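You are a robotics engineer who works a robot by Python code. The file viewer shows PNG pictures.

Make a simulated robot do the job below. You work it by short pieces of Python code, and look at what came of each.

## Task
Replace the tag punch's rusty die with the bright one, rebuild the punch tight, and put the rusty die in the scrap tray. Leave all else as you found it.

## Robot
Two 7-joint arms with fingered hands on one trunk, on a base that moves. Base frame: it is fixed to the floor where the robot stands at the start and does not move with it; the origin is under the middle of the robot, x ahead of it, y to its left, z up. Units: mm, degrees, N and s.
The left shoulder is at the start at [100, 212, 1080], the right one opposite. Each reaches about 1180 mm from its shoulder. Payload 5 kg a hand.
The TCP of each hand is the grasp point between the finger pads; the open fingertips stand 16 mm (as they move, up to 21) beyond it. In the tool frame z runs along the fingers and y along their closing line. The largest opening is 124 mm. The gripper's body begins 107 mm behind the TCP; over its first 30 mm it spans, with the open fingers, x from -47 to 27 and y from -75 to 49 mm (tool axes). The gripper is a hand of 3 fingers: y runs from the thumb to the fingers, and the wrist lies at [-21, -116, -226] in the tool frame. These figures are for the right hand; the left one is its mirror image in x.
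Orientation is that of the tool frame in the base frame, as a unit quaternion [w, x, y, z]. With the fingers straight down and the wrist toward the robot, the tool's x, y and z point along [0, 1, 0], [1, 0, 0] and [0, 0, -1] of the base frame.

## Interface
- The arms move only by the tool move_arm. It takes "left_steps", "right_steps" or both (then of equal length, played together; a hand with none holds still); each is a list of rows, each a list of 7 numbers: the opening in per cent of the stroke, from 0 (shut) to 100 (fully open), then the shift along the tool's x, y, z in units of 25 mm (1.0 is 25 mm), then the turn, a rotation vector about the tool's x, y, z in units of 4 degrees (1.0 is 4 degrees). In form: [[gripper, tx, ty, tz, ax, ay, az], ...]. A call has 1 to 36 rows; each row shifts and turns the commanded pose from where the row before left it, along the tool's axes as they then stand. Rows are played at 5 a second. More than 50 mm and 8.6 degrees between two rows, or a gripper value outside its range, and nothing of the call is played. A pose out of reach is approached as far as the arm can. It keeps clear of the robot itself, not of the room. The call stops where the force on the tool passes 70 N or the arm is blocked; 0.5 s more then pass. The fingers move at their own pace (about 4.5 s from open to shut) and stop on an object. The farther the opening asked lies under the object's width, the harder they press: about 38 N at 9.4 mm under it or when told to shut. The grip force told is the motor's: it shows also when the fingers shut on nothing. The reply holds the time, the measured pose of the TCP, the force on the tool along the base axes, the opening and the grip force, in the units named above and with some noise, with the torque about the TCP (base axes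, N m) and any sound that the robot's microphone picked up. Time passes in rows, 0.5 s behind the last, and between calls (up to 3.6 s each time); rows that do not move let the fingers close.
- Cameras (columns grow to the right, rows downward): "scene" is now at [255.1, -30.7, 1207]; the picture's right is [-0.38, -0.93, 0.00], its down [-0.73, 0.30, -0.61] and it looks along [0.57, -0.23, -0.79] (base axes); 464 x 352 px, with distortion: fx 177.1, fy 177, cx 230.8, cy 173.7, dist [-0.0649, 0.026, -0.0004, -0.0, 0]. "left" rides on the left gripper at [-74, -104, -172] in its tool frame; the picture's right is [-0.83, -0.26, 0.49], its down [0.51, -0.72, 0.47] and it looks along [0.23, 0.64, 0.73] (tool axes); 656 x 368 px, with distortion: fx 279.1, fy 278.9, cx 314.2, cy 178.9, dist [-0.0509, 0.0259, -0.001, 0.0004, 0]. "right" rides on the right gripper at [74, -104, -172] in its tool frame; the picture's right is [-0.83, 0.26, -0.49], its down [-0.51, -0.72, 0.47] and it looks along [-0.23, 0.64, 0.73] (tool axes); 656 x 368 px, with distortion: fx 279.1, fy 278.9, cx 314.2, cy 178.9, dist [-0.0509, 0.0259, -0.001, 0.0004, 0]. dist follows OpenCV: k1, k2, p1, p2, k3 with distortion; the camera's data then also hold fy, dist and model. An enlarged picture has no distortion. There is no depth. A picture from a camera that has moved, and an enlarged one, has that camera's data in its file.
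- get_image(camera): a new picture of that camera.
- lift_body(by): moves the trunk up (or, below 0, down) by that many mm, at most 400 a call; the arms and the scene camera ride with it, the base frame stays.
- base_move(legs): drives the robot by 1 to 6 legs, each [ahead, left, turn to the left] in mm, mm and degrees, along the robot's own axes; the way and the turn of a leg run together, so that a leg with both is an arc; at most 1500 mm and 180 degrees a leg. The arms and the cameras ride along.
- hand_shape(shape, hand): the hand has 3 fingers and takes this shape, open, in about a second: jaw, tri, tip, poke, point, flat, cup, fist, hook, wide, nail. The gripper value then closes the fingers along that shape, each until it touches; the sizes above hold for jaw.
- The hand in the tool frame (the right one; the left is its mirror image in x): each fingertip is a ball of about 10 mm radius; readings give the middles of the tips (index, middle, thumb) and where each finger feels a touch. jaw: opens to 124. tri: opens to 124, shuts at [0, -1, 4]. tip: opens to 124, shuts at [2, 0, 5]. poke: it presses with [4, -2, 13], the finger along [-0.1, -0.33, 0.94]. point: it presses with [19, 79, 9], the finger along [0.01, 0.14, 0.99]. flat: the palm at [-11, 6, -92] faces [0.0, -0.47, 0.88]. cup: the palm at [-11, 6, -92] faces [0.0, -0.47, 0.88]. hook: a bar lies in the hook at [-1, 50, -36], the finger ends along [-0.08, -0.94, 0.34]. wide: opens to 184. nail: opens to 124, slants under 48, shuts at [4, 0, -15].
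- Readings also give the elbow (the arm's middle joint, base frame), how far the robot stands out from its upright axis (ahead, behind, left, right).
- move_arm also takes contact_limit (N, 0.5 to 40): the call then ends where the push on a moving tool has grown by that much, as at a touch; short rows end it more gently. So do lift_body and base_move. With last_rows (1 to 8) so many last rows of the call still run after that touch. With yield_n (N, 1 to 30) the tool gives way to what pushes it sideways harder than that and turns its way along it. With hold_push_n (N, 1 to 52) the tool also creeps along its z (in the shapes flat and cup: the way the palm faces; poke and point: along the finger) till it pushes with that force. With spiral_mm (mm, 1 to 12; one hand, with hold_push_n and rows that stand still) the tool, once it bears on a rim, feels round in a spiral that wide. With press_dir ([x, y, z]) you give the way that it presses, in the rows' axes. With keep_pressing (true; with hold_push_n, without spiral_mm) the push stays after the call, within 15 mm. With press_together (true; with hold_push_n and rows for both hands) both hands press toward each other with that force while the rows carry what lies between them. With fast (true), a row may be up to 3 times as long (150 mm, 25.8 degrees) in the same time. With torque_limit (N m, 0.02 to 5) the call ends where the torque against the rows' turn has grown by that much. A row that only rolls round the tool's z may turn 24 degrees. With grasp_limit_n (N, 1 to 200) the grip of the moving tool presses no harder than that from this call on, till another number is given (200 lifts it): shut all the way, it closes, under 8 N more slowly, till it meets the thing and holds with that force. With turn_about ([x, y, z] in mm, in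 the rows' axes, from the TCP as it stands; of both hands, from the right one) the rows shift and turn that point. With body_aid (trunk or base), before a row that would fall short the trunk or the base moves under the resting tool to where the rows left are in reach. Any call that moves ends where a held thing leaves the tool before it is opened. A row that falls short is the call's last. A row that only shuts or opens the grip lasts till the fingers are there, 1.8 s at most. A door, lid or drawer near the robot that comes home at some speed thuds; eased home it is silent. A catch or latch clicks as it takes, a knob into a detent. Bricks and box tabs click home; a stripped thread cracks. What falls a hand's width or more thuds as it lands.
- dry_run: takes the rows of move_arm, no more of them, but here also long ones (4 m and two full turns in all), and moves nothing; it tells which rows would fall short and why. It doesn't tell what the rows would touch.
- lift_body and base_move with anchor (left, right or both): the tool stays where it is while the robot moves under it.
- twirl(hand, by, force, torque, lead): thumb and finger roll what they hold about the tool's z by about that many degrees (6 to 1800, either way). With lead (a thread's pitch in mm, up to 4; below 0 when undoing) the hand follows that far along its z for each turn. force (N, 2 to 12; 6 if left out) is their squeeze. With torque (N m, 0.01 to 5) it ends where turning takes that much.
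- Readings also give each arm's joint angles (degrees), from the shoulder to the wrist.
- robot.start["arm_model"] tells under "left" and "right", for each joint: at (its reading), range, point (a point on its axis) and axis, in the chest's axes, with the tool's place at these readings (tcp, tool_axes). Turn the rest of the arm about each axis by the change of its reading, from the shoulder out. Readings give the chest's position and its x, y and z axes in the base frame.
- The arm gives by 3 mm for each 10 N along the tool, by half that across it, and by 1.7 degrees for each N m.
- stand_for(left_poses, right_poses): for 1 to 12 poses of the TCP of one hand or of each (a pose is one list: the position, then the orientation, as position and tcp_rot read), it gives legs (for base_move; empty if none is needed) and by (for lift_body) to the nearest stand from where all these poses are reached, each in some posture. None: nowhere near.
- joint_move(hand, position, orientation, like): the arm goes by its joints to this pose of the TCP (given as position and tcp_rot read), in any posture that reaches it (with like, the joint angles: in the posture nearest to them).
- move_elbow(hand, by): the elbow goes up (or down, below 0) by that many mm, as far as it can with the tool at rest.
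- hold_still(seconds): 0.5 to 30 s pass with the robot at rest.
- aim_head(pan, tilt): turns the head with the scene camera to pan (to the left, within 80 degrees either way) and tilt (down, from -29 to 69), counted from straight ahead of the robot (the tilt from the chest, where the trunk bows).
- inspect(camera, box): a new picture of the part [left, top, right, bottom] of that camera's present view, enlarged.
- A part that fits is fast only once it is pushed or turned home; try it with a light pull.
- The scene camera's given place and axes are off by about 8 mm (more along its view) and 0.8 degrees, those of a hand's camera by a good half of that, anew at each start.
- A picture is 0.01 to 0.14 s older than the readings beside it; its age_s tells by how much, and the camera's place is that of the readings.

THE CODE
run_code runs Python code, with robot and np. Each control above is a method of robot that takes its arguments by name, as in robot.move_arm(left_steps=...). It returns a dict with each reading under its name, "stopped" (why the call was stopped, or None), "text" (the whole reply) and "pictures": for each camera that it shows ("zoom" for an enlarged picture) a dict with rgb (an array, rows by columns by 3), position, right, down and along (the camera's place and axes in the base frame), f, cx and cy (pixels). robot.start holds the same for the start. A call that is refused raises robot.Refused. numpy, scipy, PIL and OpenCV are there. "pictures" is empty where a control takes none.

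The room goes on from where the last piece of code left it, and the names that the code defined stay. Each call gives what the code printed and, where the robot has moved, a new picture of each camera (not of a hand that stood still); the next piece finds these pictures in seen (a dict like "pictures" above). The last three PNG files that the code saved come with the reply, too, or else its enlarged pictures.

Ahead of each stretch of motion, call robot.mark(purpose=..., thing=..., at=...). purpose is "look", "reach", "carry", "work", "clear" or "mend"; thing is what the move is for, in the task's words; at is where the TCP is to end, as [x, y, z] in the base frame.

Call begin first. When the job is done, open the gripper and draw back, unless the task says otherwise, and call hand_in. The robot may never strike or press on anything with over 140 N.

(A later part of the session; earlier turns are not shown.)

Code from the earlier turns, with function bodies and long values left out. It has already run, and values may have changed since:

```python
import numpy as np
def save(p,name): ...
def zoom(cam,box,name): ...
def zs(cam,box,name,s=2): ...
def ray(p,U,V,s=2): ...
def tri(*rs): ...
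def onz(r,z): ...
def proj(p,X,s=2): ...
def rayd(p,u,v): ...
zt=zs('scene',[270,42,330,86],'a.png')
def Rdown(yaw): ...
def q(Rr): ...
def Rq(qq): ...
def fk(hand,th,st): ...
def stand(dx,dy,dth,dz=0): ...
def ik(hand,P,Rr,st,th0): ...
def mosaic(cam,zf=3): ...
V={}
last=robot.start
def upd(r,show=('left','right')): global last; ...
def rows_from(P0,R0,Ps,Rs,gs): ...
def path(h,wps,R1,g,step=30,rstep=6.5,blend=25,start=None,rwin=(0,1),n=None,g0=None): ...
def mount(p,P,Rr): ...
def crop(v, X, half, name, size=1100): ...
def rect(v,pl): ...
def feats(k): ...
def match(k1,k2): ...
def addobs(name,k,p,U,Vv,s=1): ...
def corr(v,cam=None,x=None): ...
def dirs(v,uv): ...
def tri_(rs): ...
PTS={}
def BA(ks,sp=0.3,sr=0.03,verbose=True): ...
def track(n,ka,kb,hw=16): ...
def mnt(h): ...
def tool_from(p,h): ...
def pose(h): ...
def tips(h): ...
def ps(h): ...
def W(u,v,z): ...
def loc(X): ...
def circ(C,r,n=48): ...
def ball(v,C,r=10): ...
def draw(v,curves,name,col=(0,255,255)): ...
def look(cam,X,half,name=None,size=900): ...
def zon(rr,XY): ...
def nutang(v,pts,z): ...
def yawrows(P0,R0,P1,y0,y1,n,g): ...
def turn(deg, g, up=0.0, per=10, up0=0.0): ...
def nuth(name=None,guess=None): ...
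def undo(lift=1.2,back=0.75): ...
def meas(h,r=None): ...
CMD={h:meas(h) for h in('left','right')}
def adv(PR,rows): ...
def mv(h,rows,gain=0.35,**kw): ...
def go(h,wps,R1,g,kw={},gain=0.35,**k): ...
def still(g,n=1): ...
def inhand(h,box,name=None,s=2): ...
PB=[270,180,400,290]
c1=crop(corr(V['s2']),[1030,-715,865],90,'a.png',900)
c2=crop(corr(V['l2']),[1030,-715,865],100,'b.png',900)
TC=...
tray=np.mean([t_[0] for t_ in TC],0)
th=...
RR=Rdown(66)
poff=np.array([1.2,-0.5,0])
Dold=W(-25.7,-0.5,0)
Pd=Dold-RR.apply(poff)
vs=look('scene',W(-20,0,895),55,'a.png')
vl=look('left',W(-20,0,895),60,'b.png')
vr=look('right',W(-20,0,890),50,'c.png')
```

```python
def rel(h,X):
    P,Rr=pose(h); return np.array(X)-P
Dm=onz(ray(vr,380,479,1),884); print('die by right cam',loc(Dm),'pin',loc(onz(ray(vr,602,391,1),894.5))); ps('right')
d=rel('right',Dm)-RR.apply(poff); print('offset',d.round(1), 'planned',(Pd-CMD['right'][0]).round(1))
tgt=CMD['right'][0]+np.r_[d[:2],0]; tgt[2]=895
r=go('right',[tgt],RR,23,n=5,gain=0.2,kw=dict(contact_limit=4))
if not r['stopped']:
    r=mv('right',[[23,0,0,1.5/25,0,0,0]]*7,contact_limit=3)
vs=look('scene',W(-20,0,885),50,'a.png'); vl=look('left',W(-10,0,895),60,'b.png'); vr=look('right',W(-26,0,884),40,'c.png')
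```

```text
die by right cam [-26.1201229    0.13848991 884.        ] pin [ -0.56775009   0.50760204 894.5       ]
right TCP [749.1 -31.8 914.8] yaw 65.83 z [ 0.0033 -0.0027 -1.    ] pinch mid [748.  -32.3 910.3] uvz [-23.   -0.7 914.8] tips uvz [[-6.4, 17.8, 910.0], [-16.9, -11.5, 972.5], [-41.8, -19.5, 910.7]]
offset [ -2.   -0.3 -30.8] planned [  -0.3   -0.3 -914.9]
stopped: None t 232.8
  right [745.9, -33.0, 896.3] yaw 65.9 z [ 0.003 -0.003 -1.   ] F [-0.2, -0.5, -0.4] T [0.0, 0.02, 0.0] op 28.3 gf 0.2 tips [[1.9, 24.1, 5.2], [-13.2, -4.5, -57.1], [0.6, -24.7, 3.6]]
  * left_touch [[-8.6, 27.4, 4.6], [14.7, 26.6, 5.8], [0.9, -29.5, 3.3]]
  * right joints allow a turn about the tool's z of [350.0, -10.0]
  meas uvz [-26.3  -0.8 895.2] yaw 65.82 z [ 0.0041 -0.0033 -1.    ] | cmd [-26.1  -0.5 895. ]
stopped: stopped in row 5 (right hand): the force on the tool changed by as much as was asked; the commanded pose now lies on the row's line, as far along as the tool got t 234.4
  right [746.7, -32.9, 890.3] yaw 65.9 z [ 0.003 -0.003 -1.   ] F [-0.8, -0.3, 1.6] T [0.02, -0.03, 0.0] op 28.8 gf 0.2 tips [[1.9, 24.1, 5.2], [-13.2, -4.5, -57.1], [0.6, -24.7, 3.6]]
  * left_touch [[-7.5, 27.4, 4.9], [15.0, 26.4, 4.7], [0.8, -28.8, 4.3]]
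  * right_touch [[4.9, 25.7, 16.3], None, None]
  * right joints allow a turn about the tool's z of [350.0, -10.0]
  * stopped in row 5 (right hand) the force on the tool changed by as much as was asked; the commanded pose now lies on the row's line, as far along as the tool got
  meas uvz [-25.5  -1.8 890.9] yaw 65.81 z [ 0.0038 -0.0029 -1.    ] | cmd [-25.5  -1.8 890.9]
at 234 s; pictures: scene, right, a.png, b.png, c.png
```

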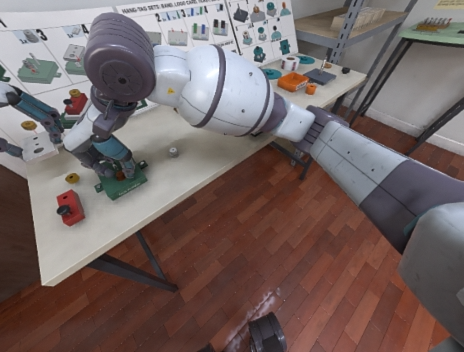

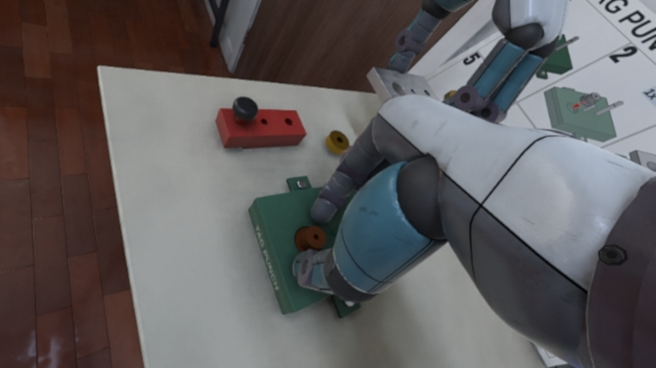

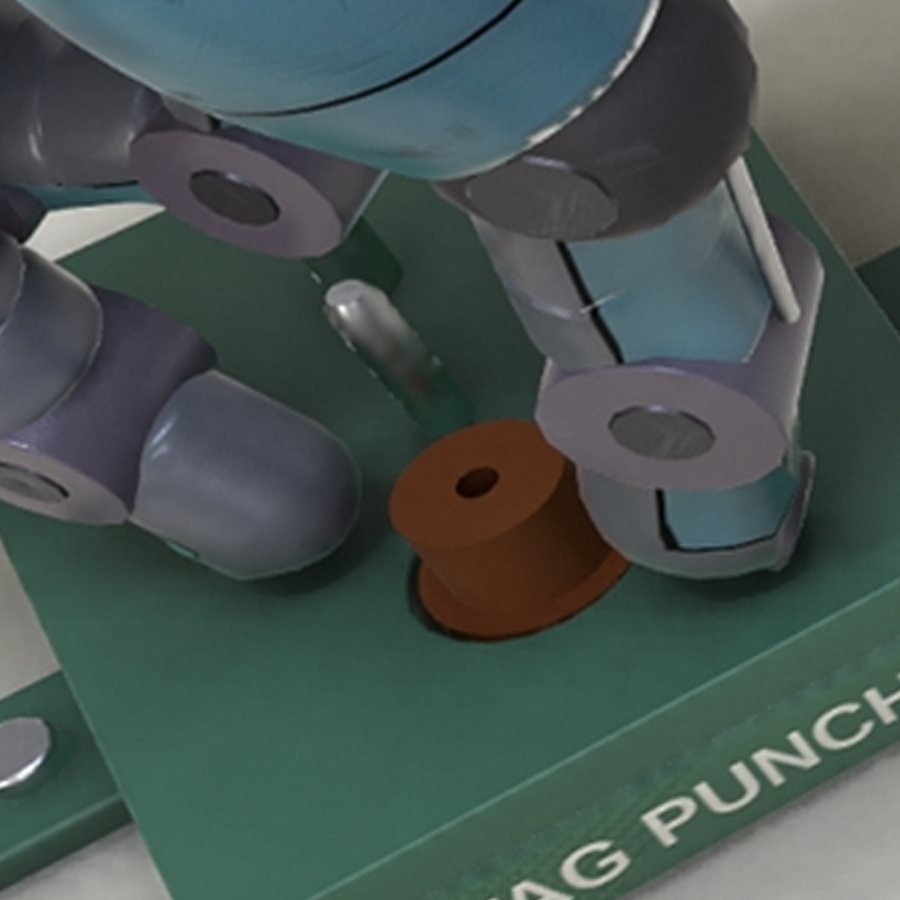

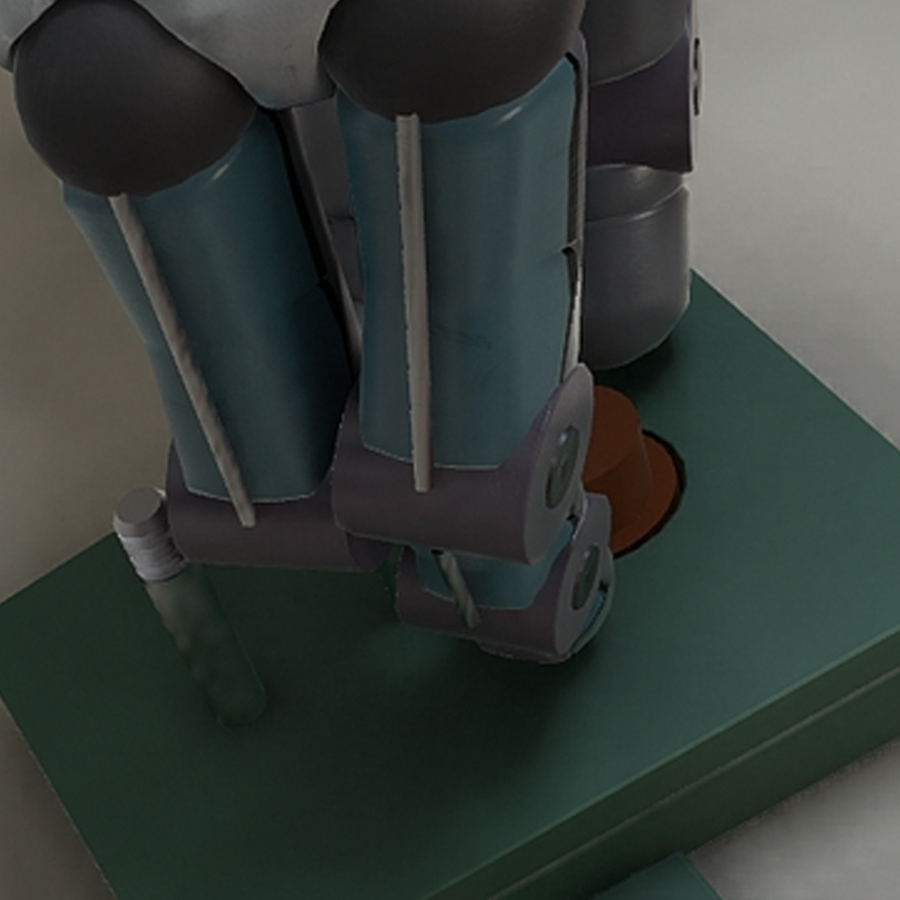

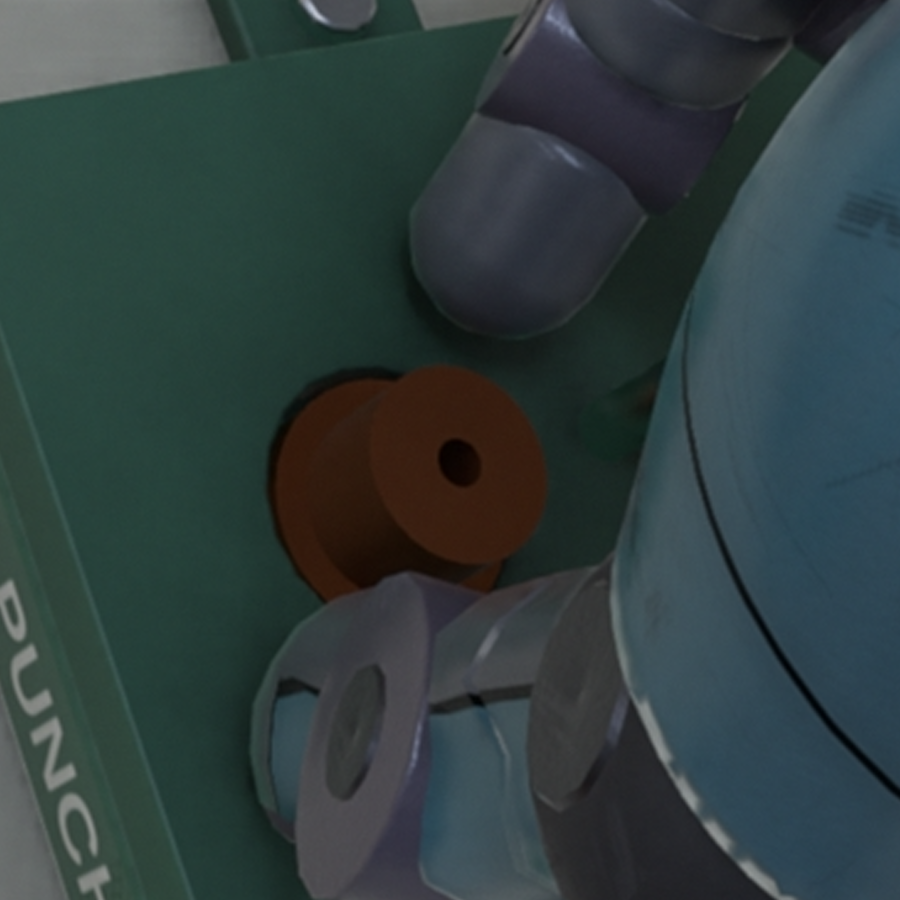

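```python
P,Rr=pose('right'); print('die in tool',Rr.inv().apply(onz(ray(vr,460,462,1),P[2]-5)-P))
r=mv('right',still(0,3),grasp_limit_n=10,hold_push_n=4)
die_grasp=CMD['right']; DB=[275,205,355,275]
id0=inhand('right',DB,'a.png')
robot.mark(purpose='carry',thing='rusty die',at=[tray[0],tray[1],878])
r=go('right',[CMD['right'][0]+[0,0,16]],CMD['right'][1],0,n=6,kw=dict(contact_limit=12))
id1=inhand('right',DB,'b.png'); vs=look('scene',W(-20,0,885),50,'c.png')
```

```text
die in tool [ 2.06566935 -0.51151782  4.94746715]
stopped: None t 236.8
  right [746.6, -31.8, 890.3] yaw 65.9 z [ 0.004 -0.001 -1.   ] F [1.0, 0.0, 2.5] T [0.01, 0.01, -0.01] op 15.5 gf 9.9 tips [[3.0, 14.4, 4.9], [-11.4, -4.1, -71.7], [0.1, -17.5, 3.6]]
  * left_mean force [0.01, 0.23, -1.26]
  * left_touch [[-8.2, 26.8, 5.0], [14.9, 27.6, 5.1], [-0.5, -28.9, 3.4]]
  * right_mean force [0.19, 0.25, 3.89]
  * right_touch [[2.2, 11.0, 7.9], None, [1.3, -9.4, 3.9]]
  * right joints allow a turn about the tool's z of [350.0, -10.0]
  meas uvz [-25.2  -1.  890.7] yaw 65.82 z [ 0.004  -0.0012 -1.    ] | cmd [-25.2  -1.  890.7]
stopped: None t 238.2
  right [746.5, -32.3, 905.3] yaw 65.9 z [ 0.003 -0.003 -1.   ] F [0.3, 0.3, -0.8] T [0.02, -0.03, 0.01] op 14.3 gf 4.8 tips [[3.4, 16.1, 6.2], [-12.3, -2.5, -68.5], [0.1, -17.5, 3.6]]
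  * left_touch [[-8.1, 27.3, 4.3], [16.1, 27.7, 4.1], [-0.1, -29.0, 3.6]]
  * right_touch [[0.0, 8.8, 4.5], None, [-0.2, -8.7, 5.0]]
  * right joints allow a turn about the tool's z of [350.0, -10.0]
  meas uvz [-25.5  -0.9 905. ] yaw 65.81 z [ 0.0031 -0.003  -1.    ] | cmd [-25.3  -1.  906.1]
at 238 s; pictures: scene, right, a.png, b.png, c.png
```

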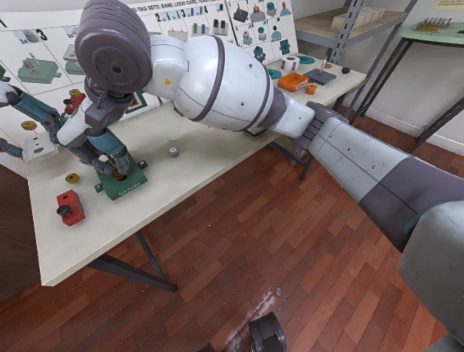

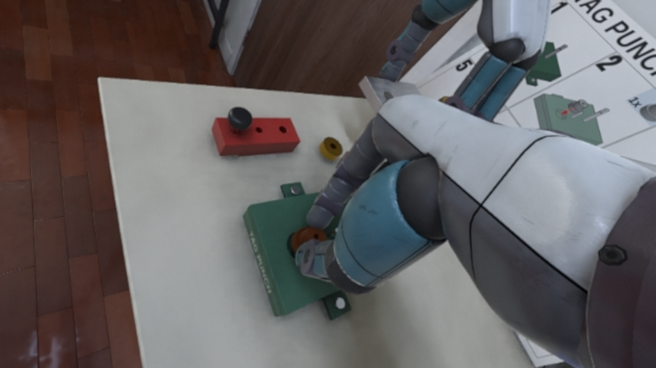

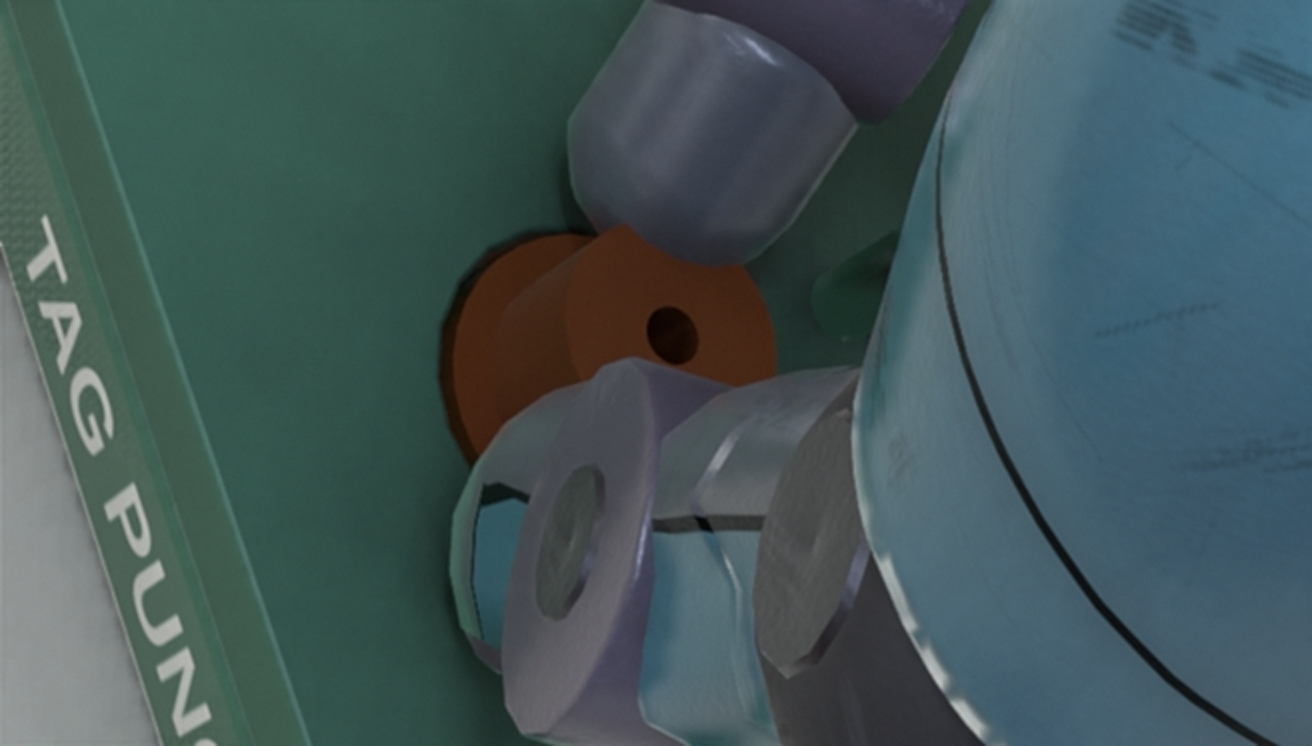

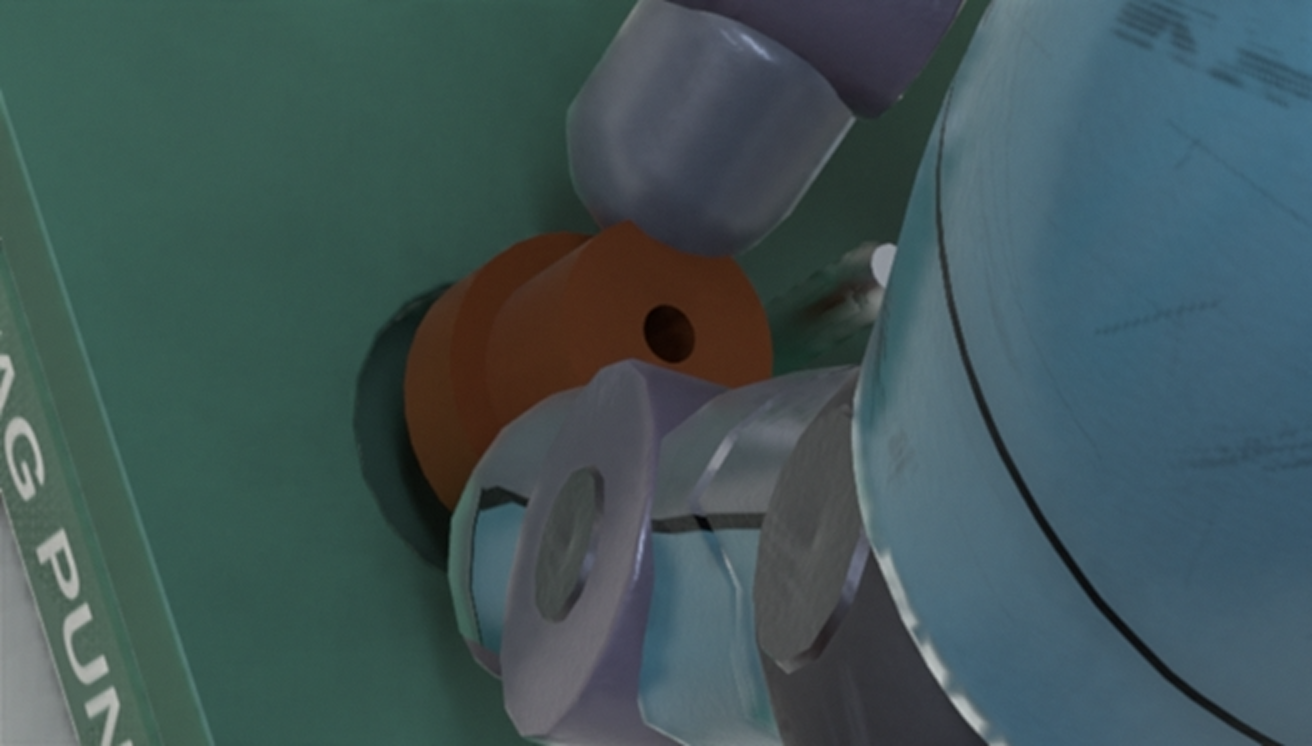

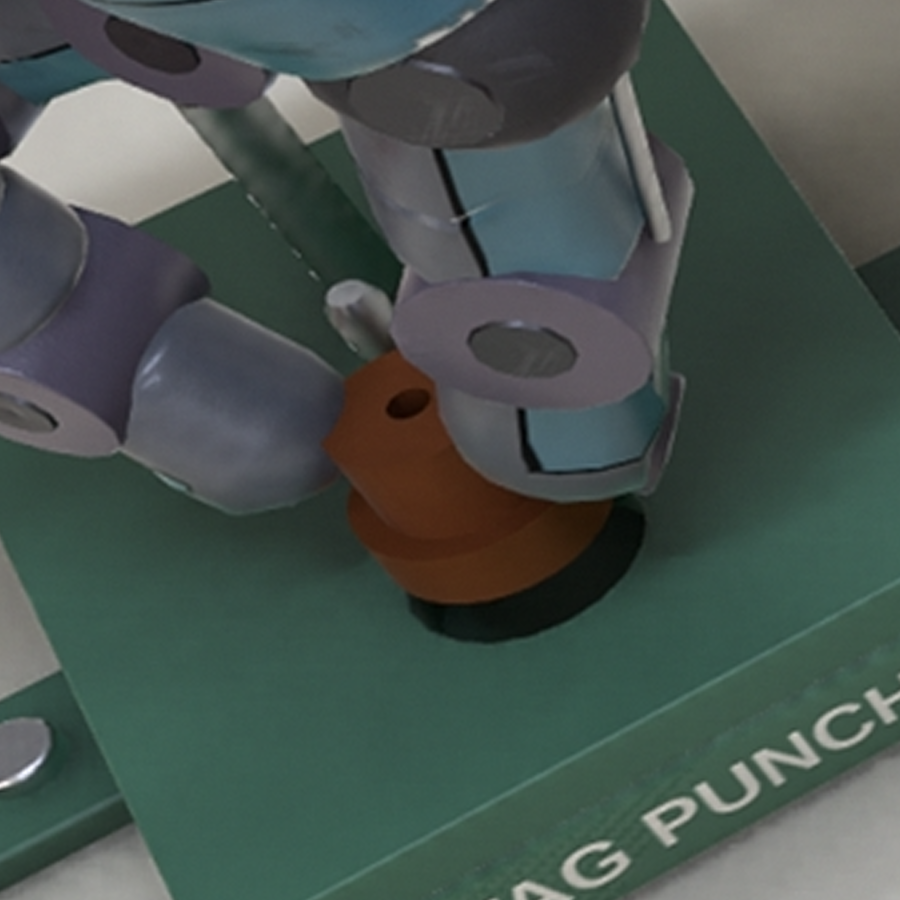

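```python
CMD['right']=(np.r_[CMD['right'][0][:2],905.],CMD['right'][1])
P0=CMD['right'][0]
rows=path('right',[[P0[0],P0[1],965],[tray[0],tray[1],965],[tray[0],tray[1],920]],Rdown(-15),0,start=CMD['right'],step=30,blend=40,rwin=(0.04,0.85))
print(len(rows),robot.dry_run(right_steps=rows)['text'])
r=mv('right',rows)
vs=look('scene',[tray[0],tray[1],880],90,'a.png'); vr=look('right',[tray[0],tray[1],875],90,'b.png'); ih4=inhand('left',PB,'c.png')
```

```text
30 every row is in reach
right fingertips at the last pose, as now bent (base frame): [[1038.0, -709.0, 912.0], [1016.0, -719.0, 985.0], [1005.0, -703.0, 914.0]]
stopped: None t 244.7
  right [1021.5, -708.1, 917.5] yaw -14.8 z [-0.003  0.    -1.   ] F [-0.4, 0.2, -0.3] T [0.01, 0.0, 0.02] op 12.7 gf 4.3 tips [[3.1, 16.0, 4.3], [-12.4, -2.5, -70.0], [-0.3, -17.6, 2.5]]
  * left_touch [[-7.7, 27.1, 5.0], [15.1, 27.2, 5.8], [0.0, -29.0, 3.8]]
  * right_touch [[0.2, 7.8, 6.0], None, [1.0, -9.1, 6.0]]
  * right joints allow a turn about the tool's z of [140.0, -10.0]
  meas uvz [  19.1 -728.9  917.8] yaw -14.89 z [-0.0043  0.0011 -1.    ] | cmd [  17.7 -728.9  919.2]
at 245 s; pictures: scene, right, a.png, b.png, c.png
```

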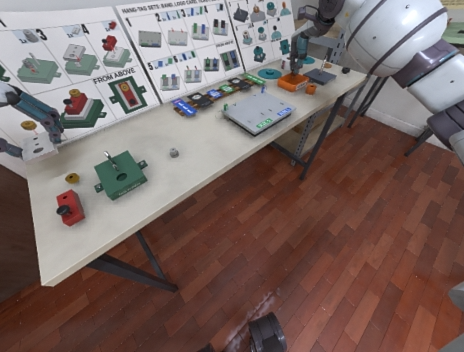

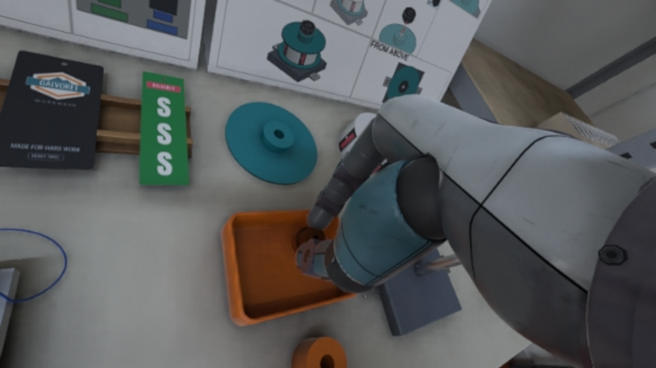

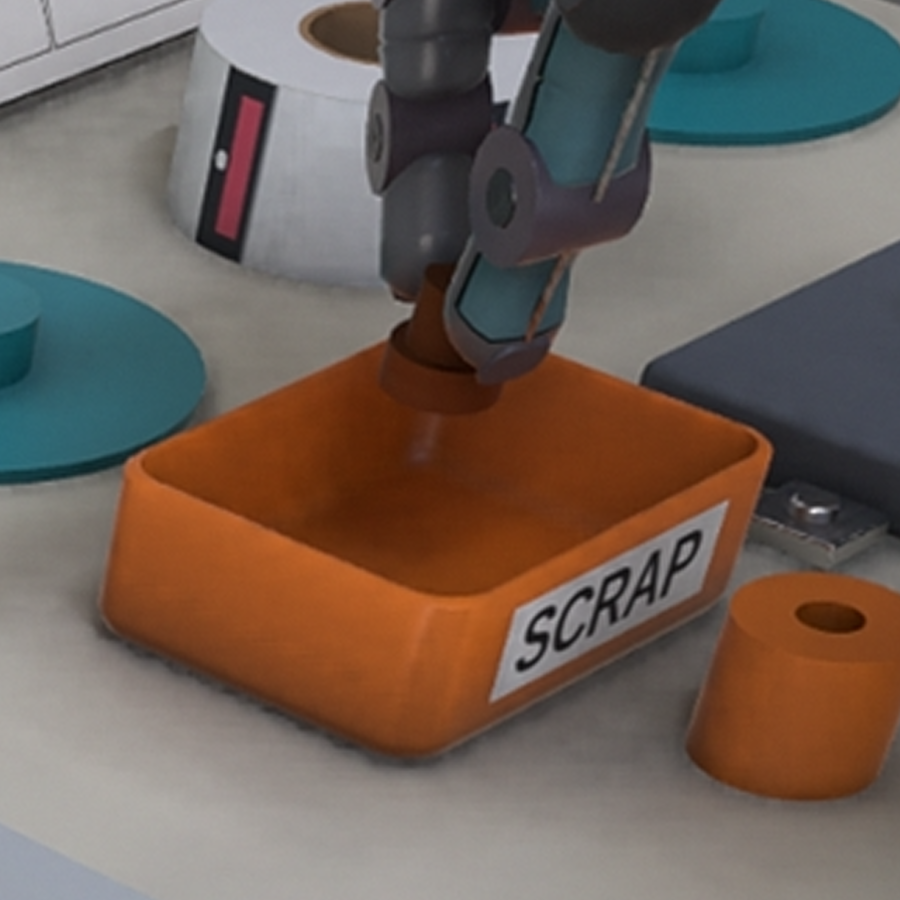

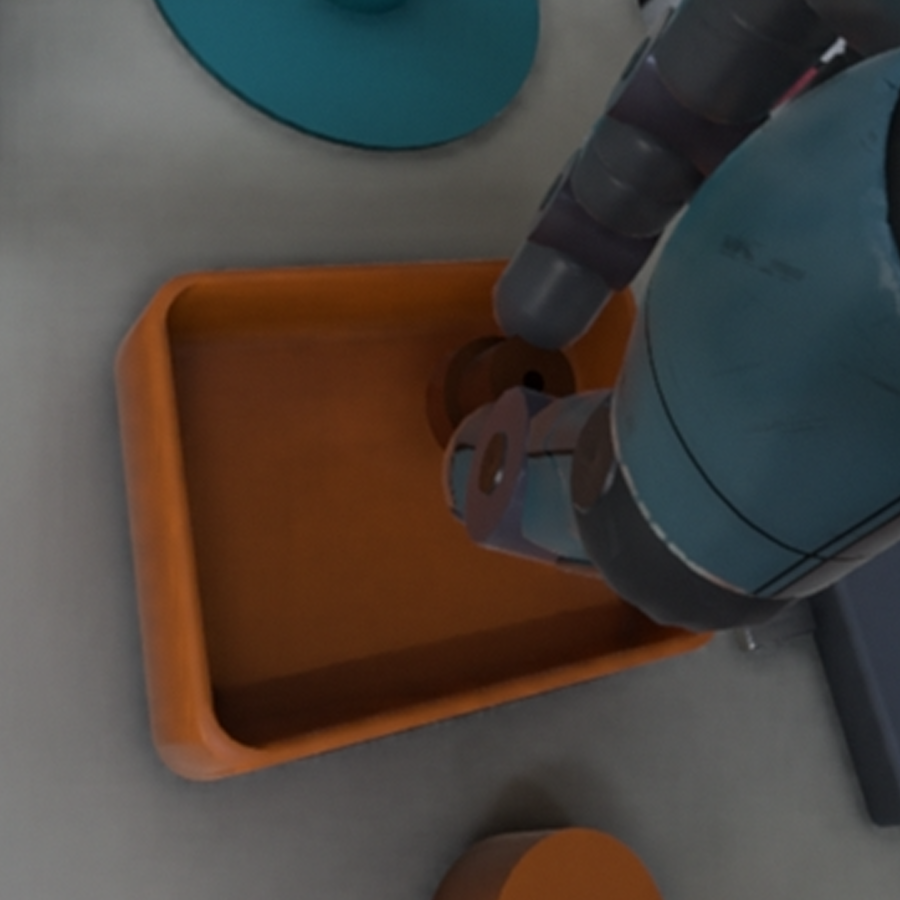

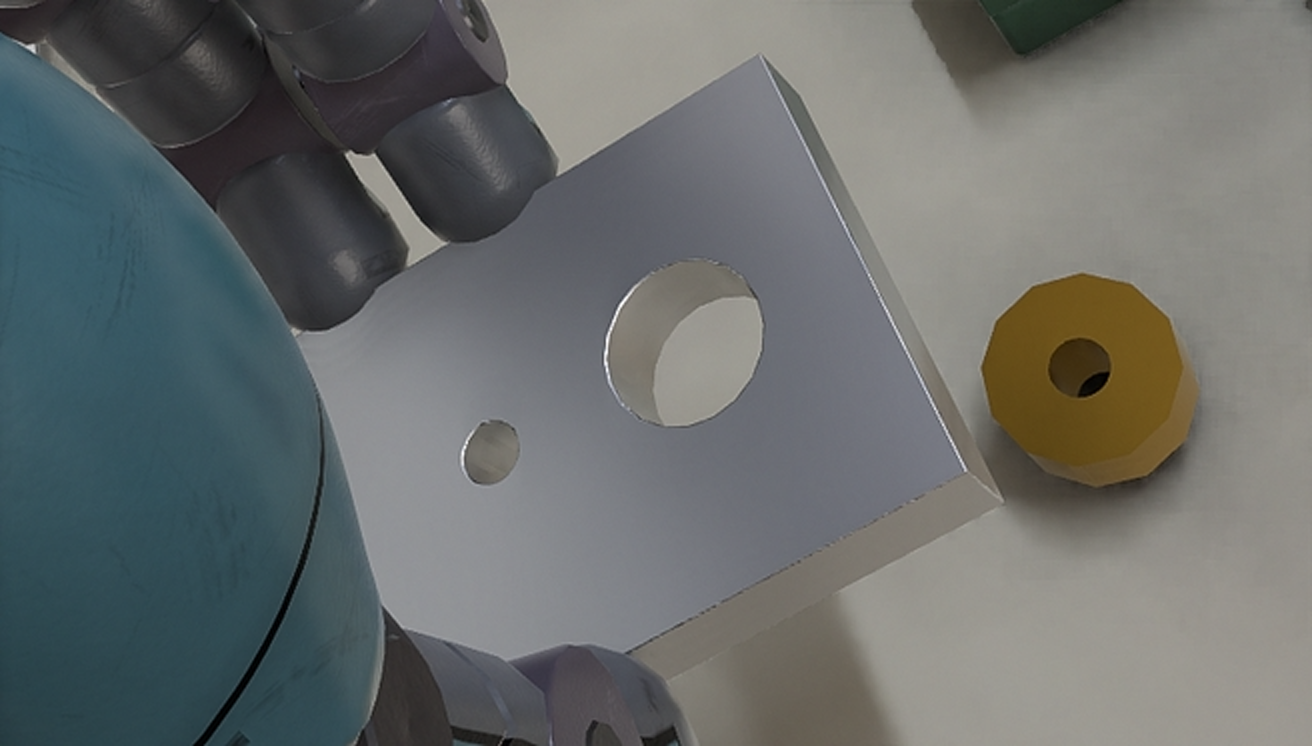

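```python
r=mv('right',[[0,0,0,d/25,0,0,0] for d in(4,8,9,7,4)],gain=0.3)
r=mv('right',[[0,0,0,2/25,0,0,0]]*8,contact_limit=2)
vs=look('scene',[tray[0],tray[1],880],90,'a.png'); vr=look('right',[tray[0],tray[1],870],70,'b.png')
```

```text
stopped: None t 246.0
  right [1021.2, -707.7, 885.2] yaw -14.9 z [-0.006  0.005 -1.   ] F [-0.3, 0.6, -0.5] T [-0.04, -0.02, 0.01] op 12.8 gf 4.1 tips [[3.1, 16.0, 4.3], [-12.0, -3.3, -69.7], [-0.3, -17.6, 2.5]]
  * left_touch [[-8.0, 27.2, 4.6], [15.4, 27.0, 4.4], [0.3, -29.2, 4.5]]
  * right_touch [[-0.2, 8.4, 6.2], None, [0.1, -8.7, 5.5]]
  * right joints allow a turn about the tool's z of [150.0, -10.0]
  meas uvz [  19.1 -728.4  884.4] yaw -14.91 z [-0.0063  0.0033 -1.    ] | cmd [  18.1 -728.7  886.4]
stopped: stopped in row 5 (right hand): the force on the tool changed by as much as was asked; the commanded pose now lies on the row's line, as far along as the tool got t 247.5
  right [1020.8, -706.5, 879.7] yaw -14.9 z [-0.006  0.005 -1.   ] F [0.6, 1.0, 0.7] T [0.0, 0.02, 0.01] op 12.7 gf 4.7 tips [[3.1, 16.0, 4.3], [-13.6, -3.5, -67.8], [0.8, -16.8, 2.5]]
  * left_touch [[-8.7, 27.3, 4.6], [15.0, 26.5, 5.0], [-0.3, -29.6, 4.5]]
  * right_touch [[0.1, 9.3, 5.6], None, [1.1, -9.0, 6.6]]
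  * right joints allow a turn about the tool's z of [150.0, -10.0]
  * stopped in row 5 (right hand) the force on the tool changed by as much as was asked; the commanded pose now lies on the row's line, as far along as the tool got
  meas uvz [  19.3 -727.8  879.2] yaw -14.89 z [-0.0061  0.0034 -1.    ] | cmd [  19.3 -727.8  879.2]
at 248 s; pictures: scene, right, a.png, b.png
```

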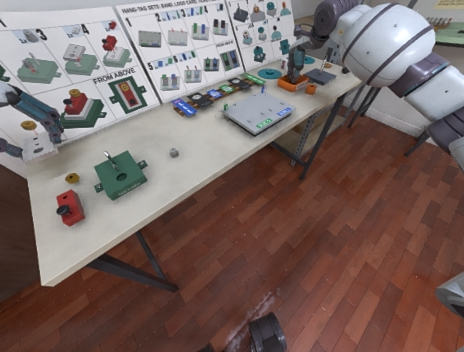

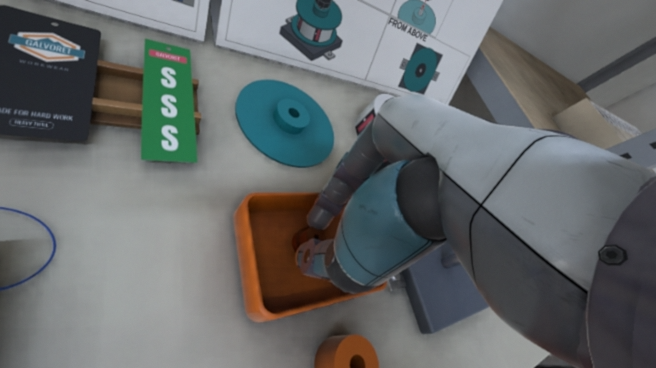

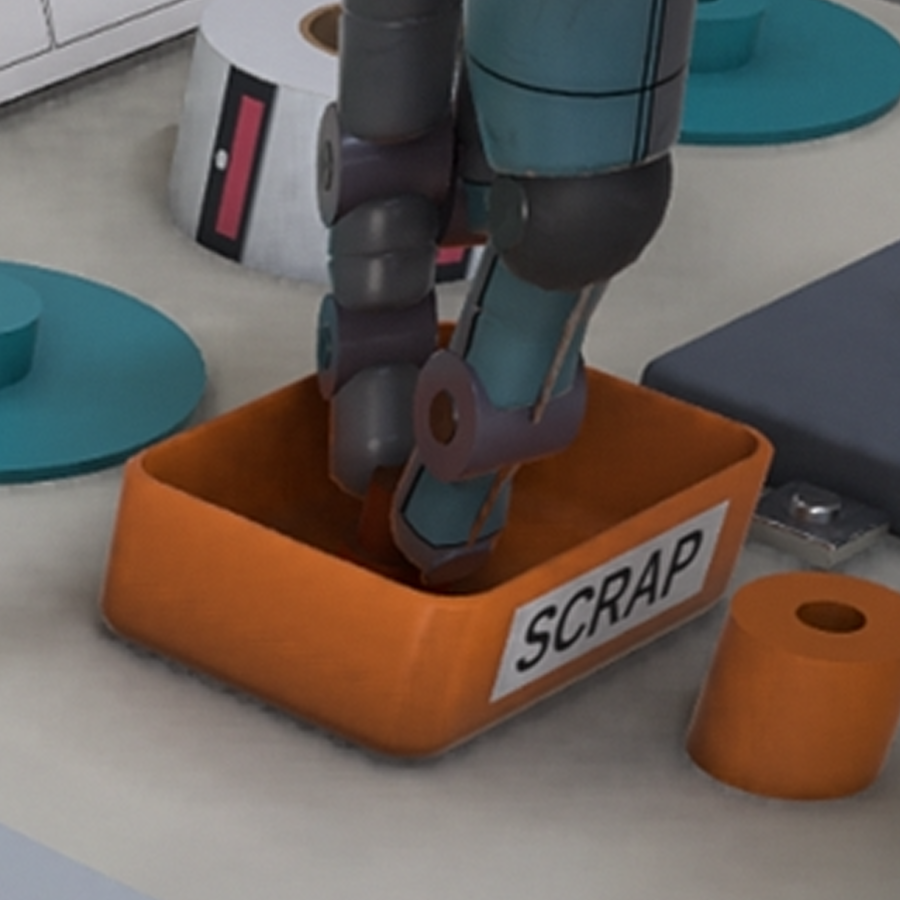

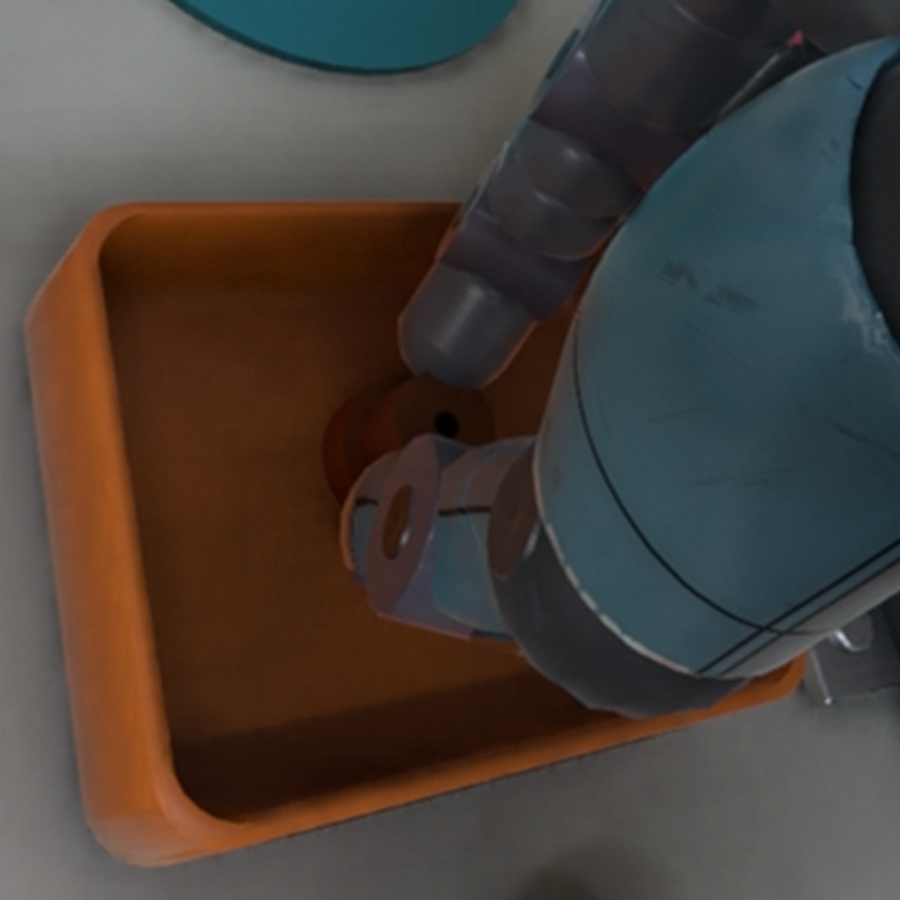

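```python
pk_s=look('scene',W(-20,0,880),40,'a.png'); pk_l=look('left',W(-20,0,880),40,'b.png')
robot.mark(purpose='clear',thing='rusty die',at=[tray[0],tray[1],920])
r=mv('right',still(20),gain=0)
RN=Rdown(42); poff=np.array([1.3,-0.5,0]); Dn=W(-22,-141,0); Pn_=Dn-RN.apply(poff); P0=CMD['right'][0]
robot.mark(purpose='reach',thing='bright die',at=(Pn_+[0,0,873]).tolist())
rows=path('right',[[P0[0],P0[1],955],Pn_+[0,0,955],Pn_+[0,0,897]],RN,24,start=CMD['right'],step=32,blend=35,rwin=(0.08,0.9),g0=20)
print(robot.dry_run(right_steps=rows)['text'])
r=mv('right',rows,gain=0.5)
vr=look('right',Dn+[0,0,865],35,'c.png')
```

```text
stopped: None t 249.2
  right [1020.7, -706.5, 879.9] yaw -14.8 z [-0.004  0.002 -1.   ] F [0.4, 0.6, -0.3] T [0.0, -0.01, -0.02] op 26.9 gf 0.1 tips [[1.8, 21.7, 4.8], [-12.9, -5.9, -59.1], [0.4, -23.3, 4.2]]
  * left_mean force [0.05, 0.4, -1.24]
  * left_touch [[-8.0, 27.7, 4.9], [14.9, 27.4, 3.5], [0.1, -29.1, 4.6]]
  * right_mean force [-0.06, 0.21, -0.04]
  * right_touch [[7.3, 36.9, -3.2], None, None]
  * right joints allow a turn about the tool's z of [150.0, -10.0]
  meas uvz [  19.2 -727.7  879.4] yaw -14.86 z [-0.0046  0.0018 -1.    ] | cmd [  19.3 -727.8  879.2]
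every row is in reach
right fingertips at the last pose, as now bent (base frame): [[810.0, -150.0, 892.0], [799.0, -180.0, 956.0], [778.0, -181.0, 893.0]]
stopped: None t 254.5
  right [794.7, -166.6, 898.5] yaw 42.2 z [ 0.004  0.    -1.   ] F [0.1, 0.5, -0.4] T [0.0, 0.01, -0.02] op 29.1 gf 0.0 tips [[1.8, 23.8, 5.0], [-12.3, -3.0, -55.3], [-0.7, -26.5, 4.4]]
  * left_touch [[-7.7, 27.1, 4.9], [14.9, 26.6, 3.5], [1.2, -29.5, 4.3]]
  * right joints allow a turn about the tool's z of [330.0, -20.0]
  meas uvz [ -22.6 -143.3  898. ] yaw 42.15 z [ 0.004  -0.0001 -1.    ] | cmd [ -21.8 -142.6  897.5]
at 255 s; pictures: scene, right, a.png, b.png, c.png
```

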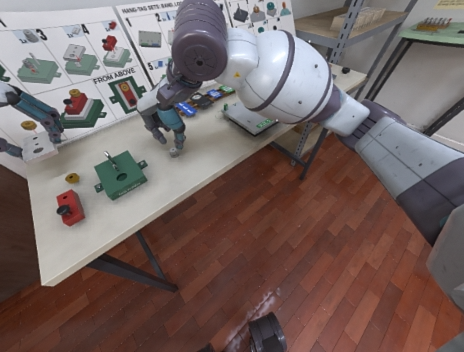

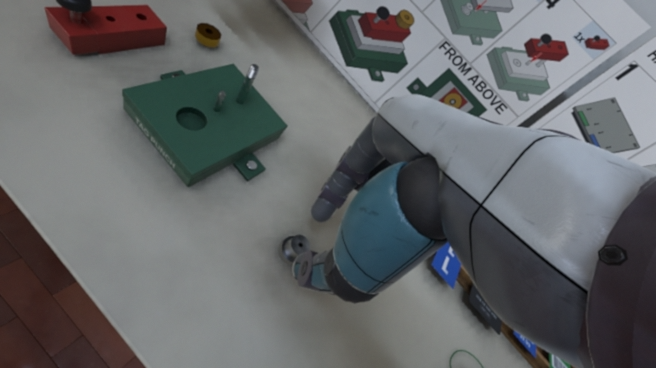

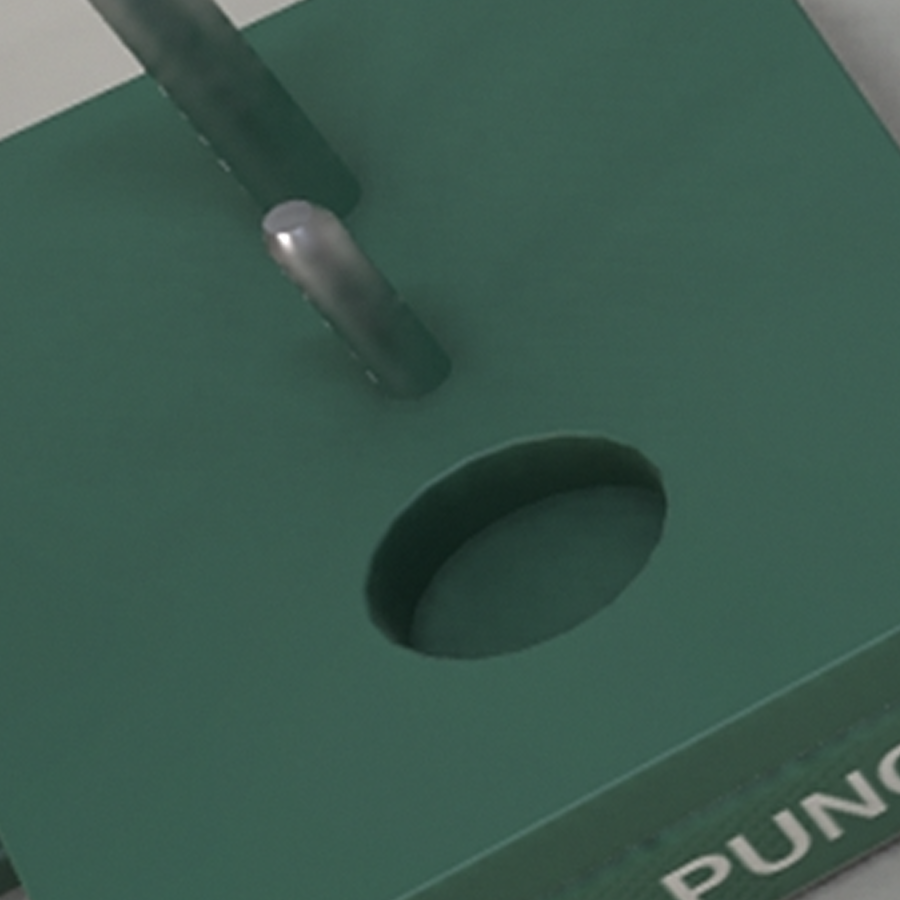

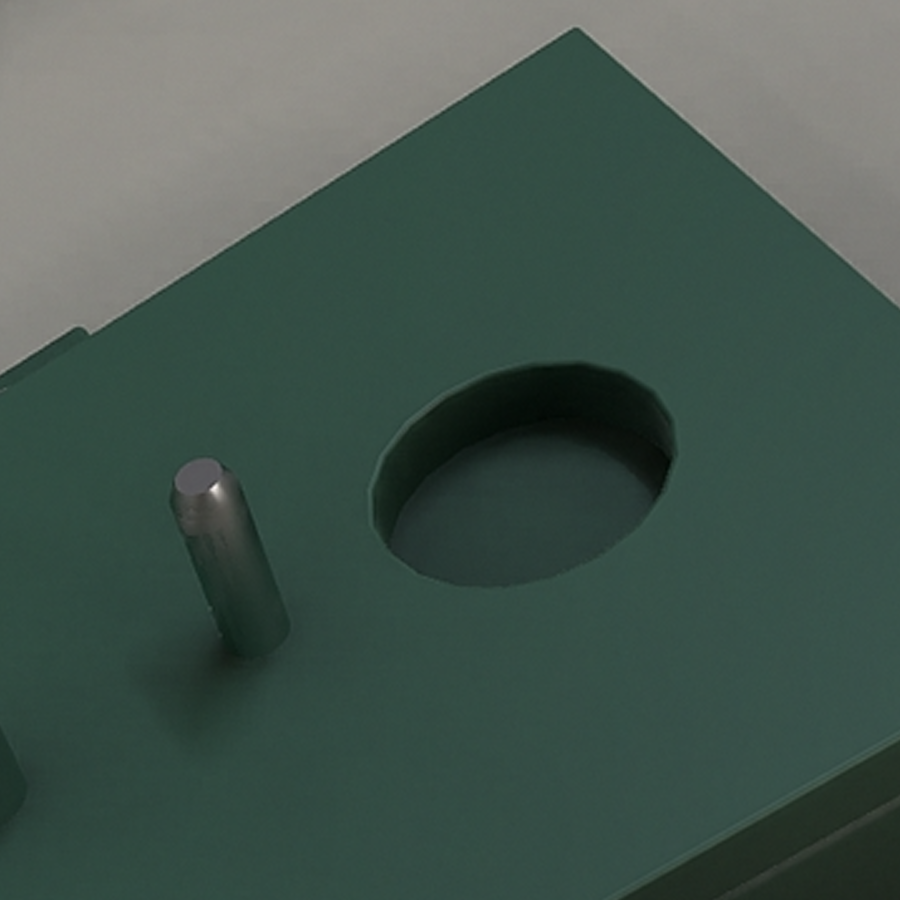

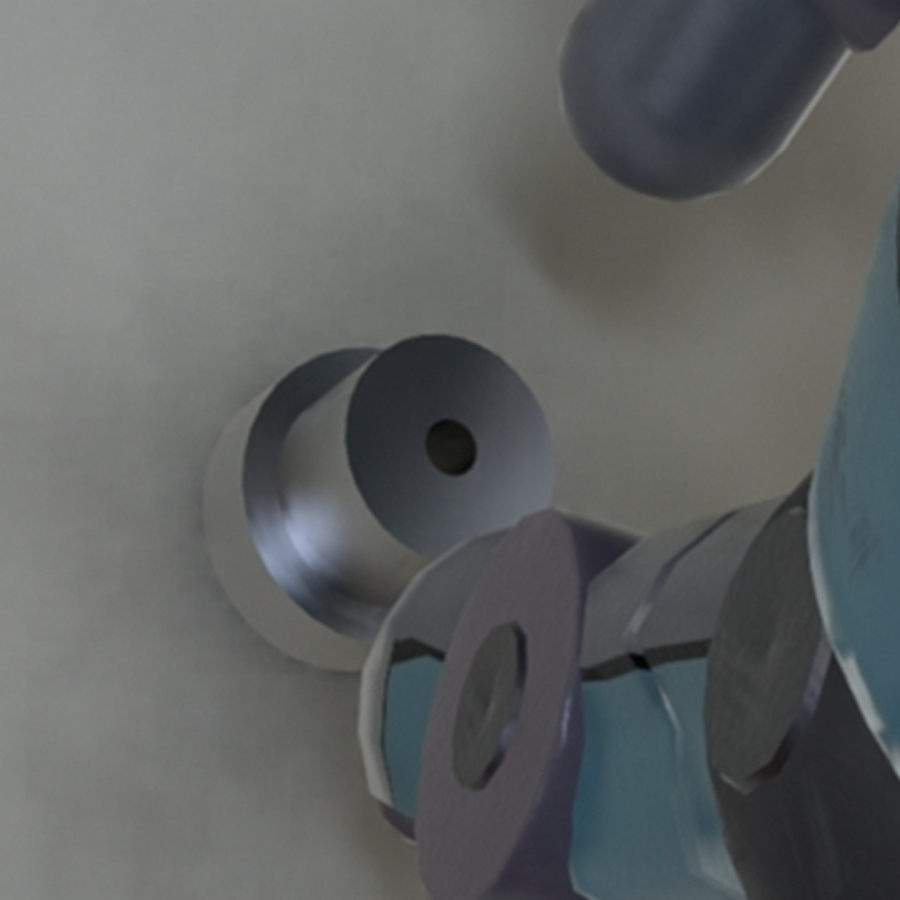

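```python
Dm=onz(ray(vr,451,447,1),869.3); print('die by right cam',loc(Dm)); ps('right')
def fitc(v,pts,z):
    X=np.array([loc(onz(ray(v,*p,1),z)) for p in pts]); A=np.c_[2*X[:,:2],np.ones(len(X))]; s=np.linalg.lstsq(A,(X[:,:2]**2).sum(1),rcond=None)[0]
    return s[:2].round(2),np.sqrt(s[2]+s[0]**2+s[1]**2).round(2)
print('pocket',fitc(pk_s,[(365,595),(570,433),(666,505),(470,659),(620,595),(420,490)],872.1),fitc(pk_l,[(370,505),(560,362),(677,440),(490,586),(620,550),(420,407)],872.1))
d=rel('right',Dm)-RN.apply(poff); print('offset',d.round(1),'planned',(Pn_-CMD['right'][0]).round(1))
tgt=CMD['right'][0]+np.r_[d[:2],0]; tgt[2]=872.6
r=go('right',[tgt+[0,0,12],tgt],RN,23,n=6,gain=0.2,kw=dict(contact_limit=4))
vs=look('scene',Dn+[0,0,865],40,'a.png'); id2=inhand('right',DB,'b.png')
```

```text
die by right cam [ -24.43767309 -140.33531321  869.3       ]
right TCP [ 795.1 -167.   897.5] yaw 42.10 z [ 0.0035 -0.0004 -1.    ] pinch mid [ 793.7 -167.5  892.8] uvz [ -22.5 -143.5  897.5] tips uvz [[-1.3, -132.4, 892.6], [-20.5, -155.9, 952.9], [-46.5, -154.7, 893.1]]
pocket (array([-25.84,   0.14]), np.float64(12.73)) (array([-25.36,  -0.09]), np.float64(13.02))
offset [ -1.6   1.7 -28.2] planned [   0.5    0.8 -897.5]
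stopped: None t 256.2
  right [793.4, -164.0, 871.7] yaw 42.2 z [ 0.004 -0.002 -1.   ] F [0.0, 0.6, 0.2] T [0.04, 0.0, 0.0] op 28.6 gf 0.2 tips [[1.8, 23.8, 5.0], [-12.3, -3.0, -55.3], [0.1, -24.9, 3.8]]
  * left_touch [[-8.5, 27.7, 5.2], [15.4, 26.8, 3.4], [1.5, -28.7, 4.0]]
  * right joints allow a turn about the tool's z of [330.0, -20.0]
  meas uvz [ -23.1 -141.1  872.5] yaw 42.21 z [ 0.0048 -0.0019 -1.    ] | cmd [ -22.9 -140.6  872.6]
at 256 s; pictures: scene, right, a.png, b.png
```

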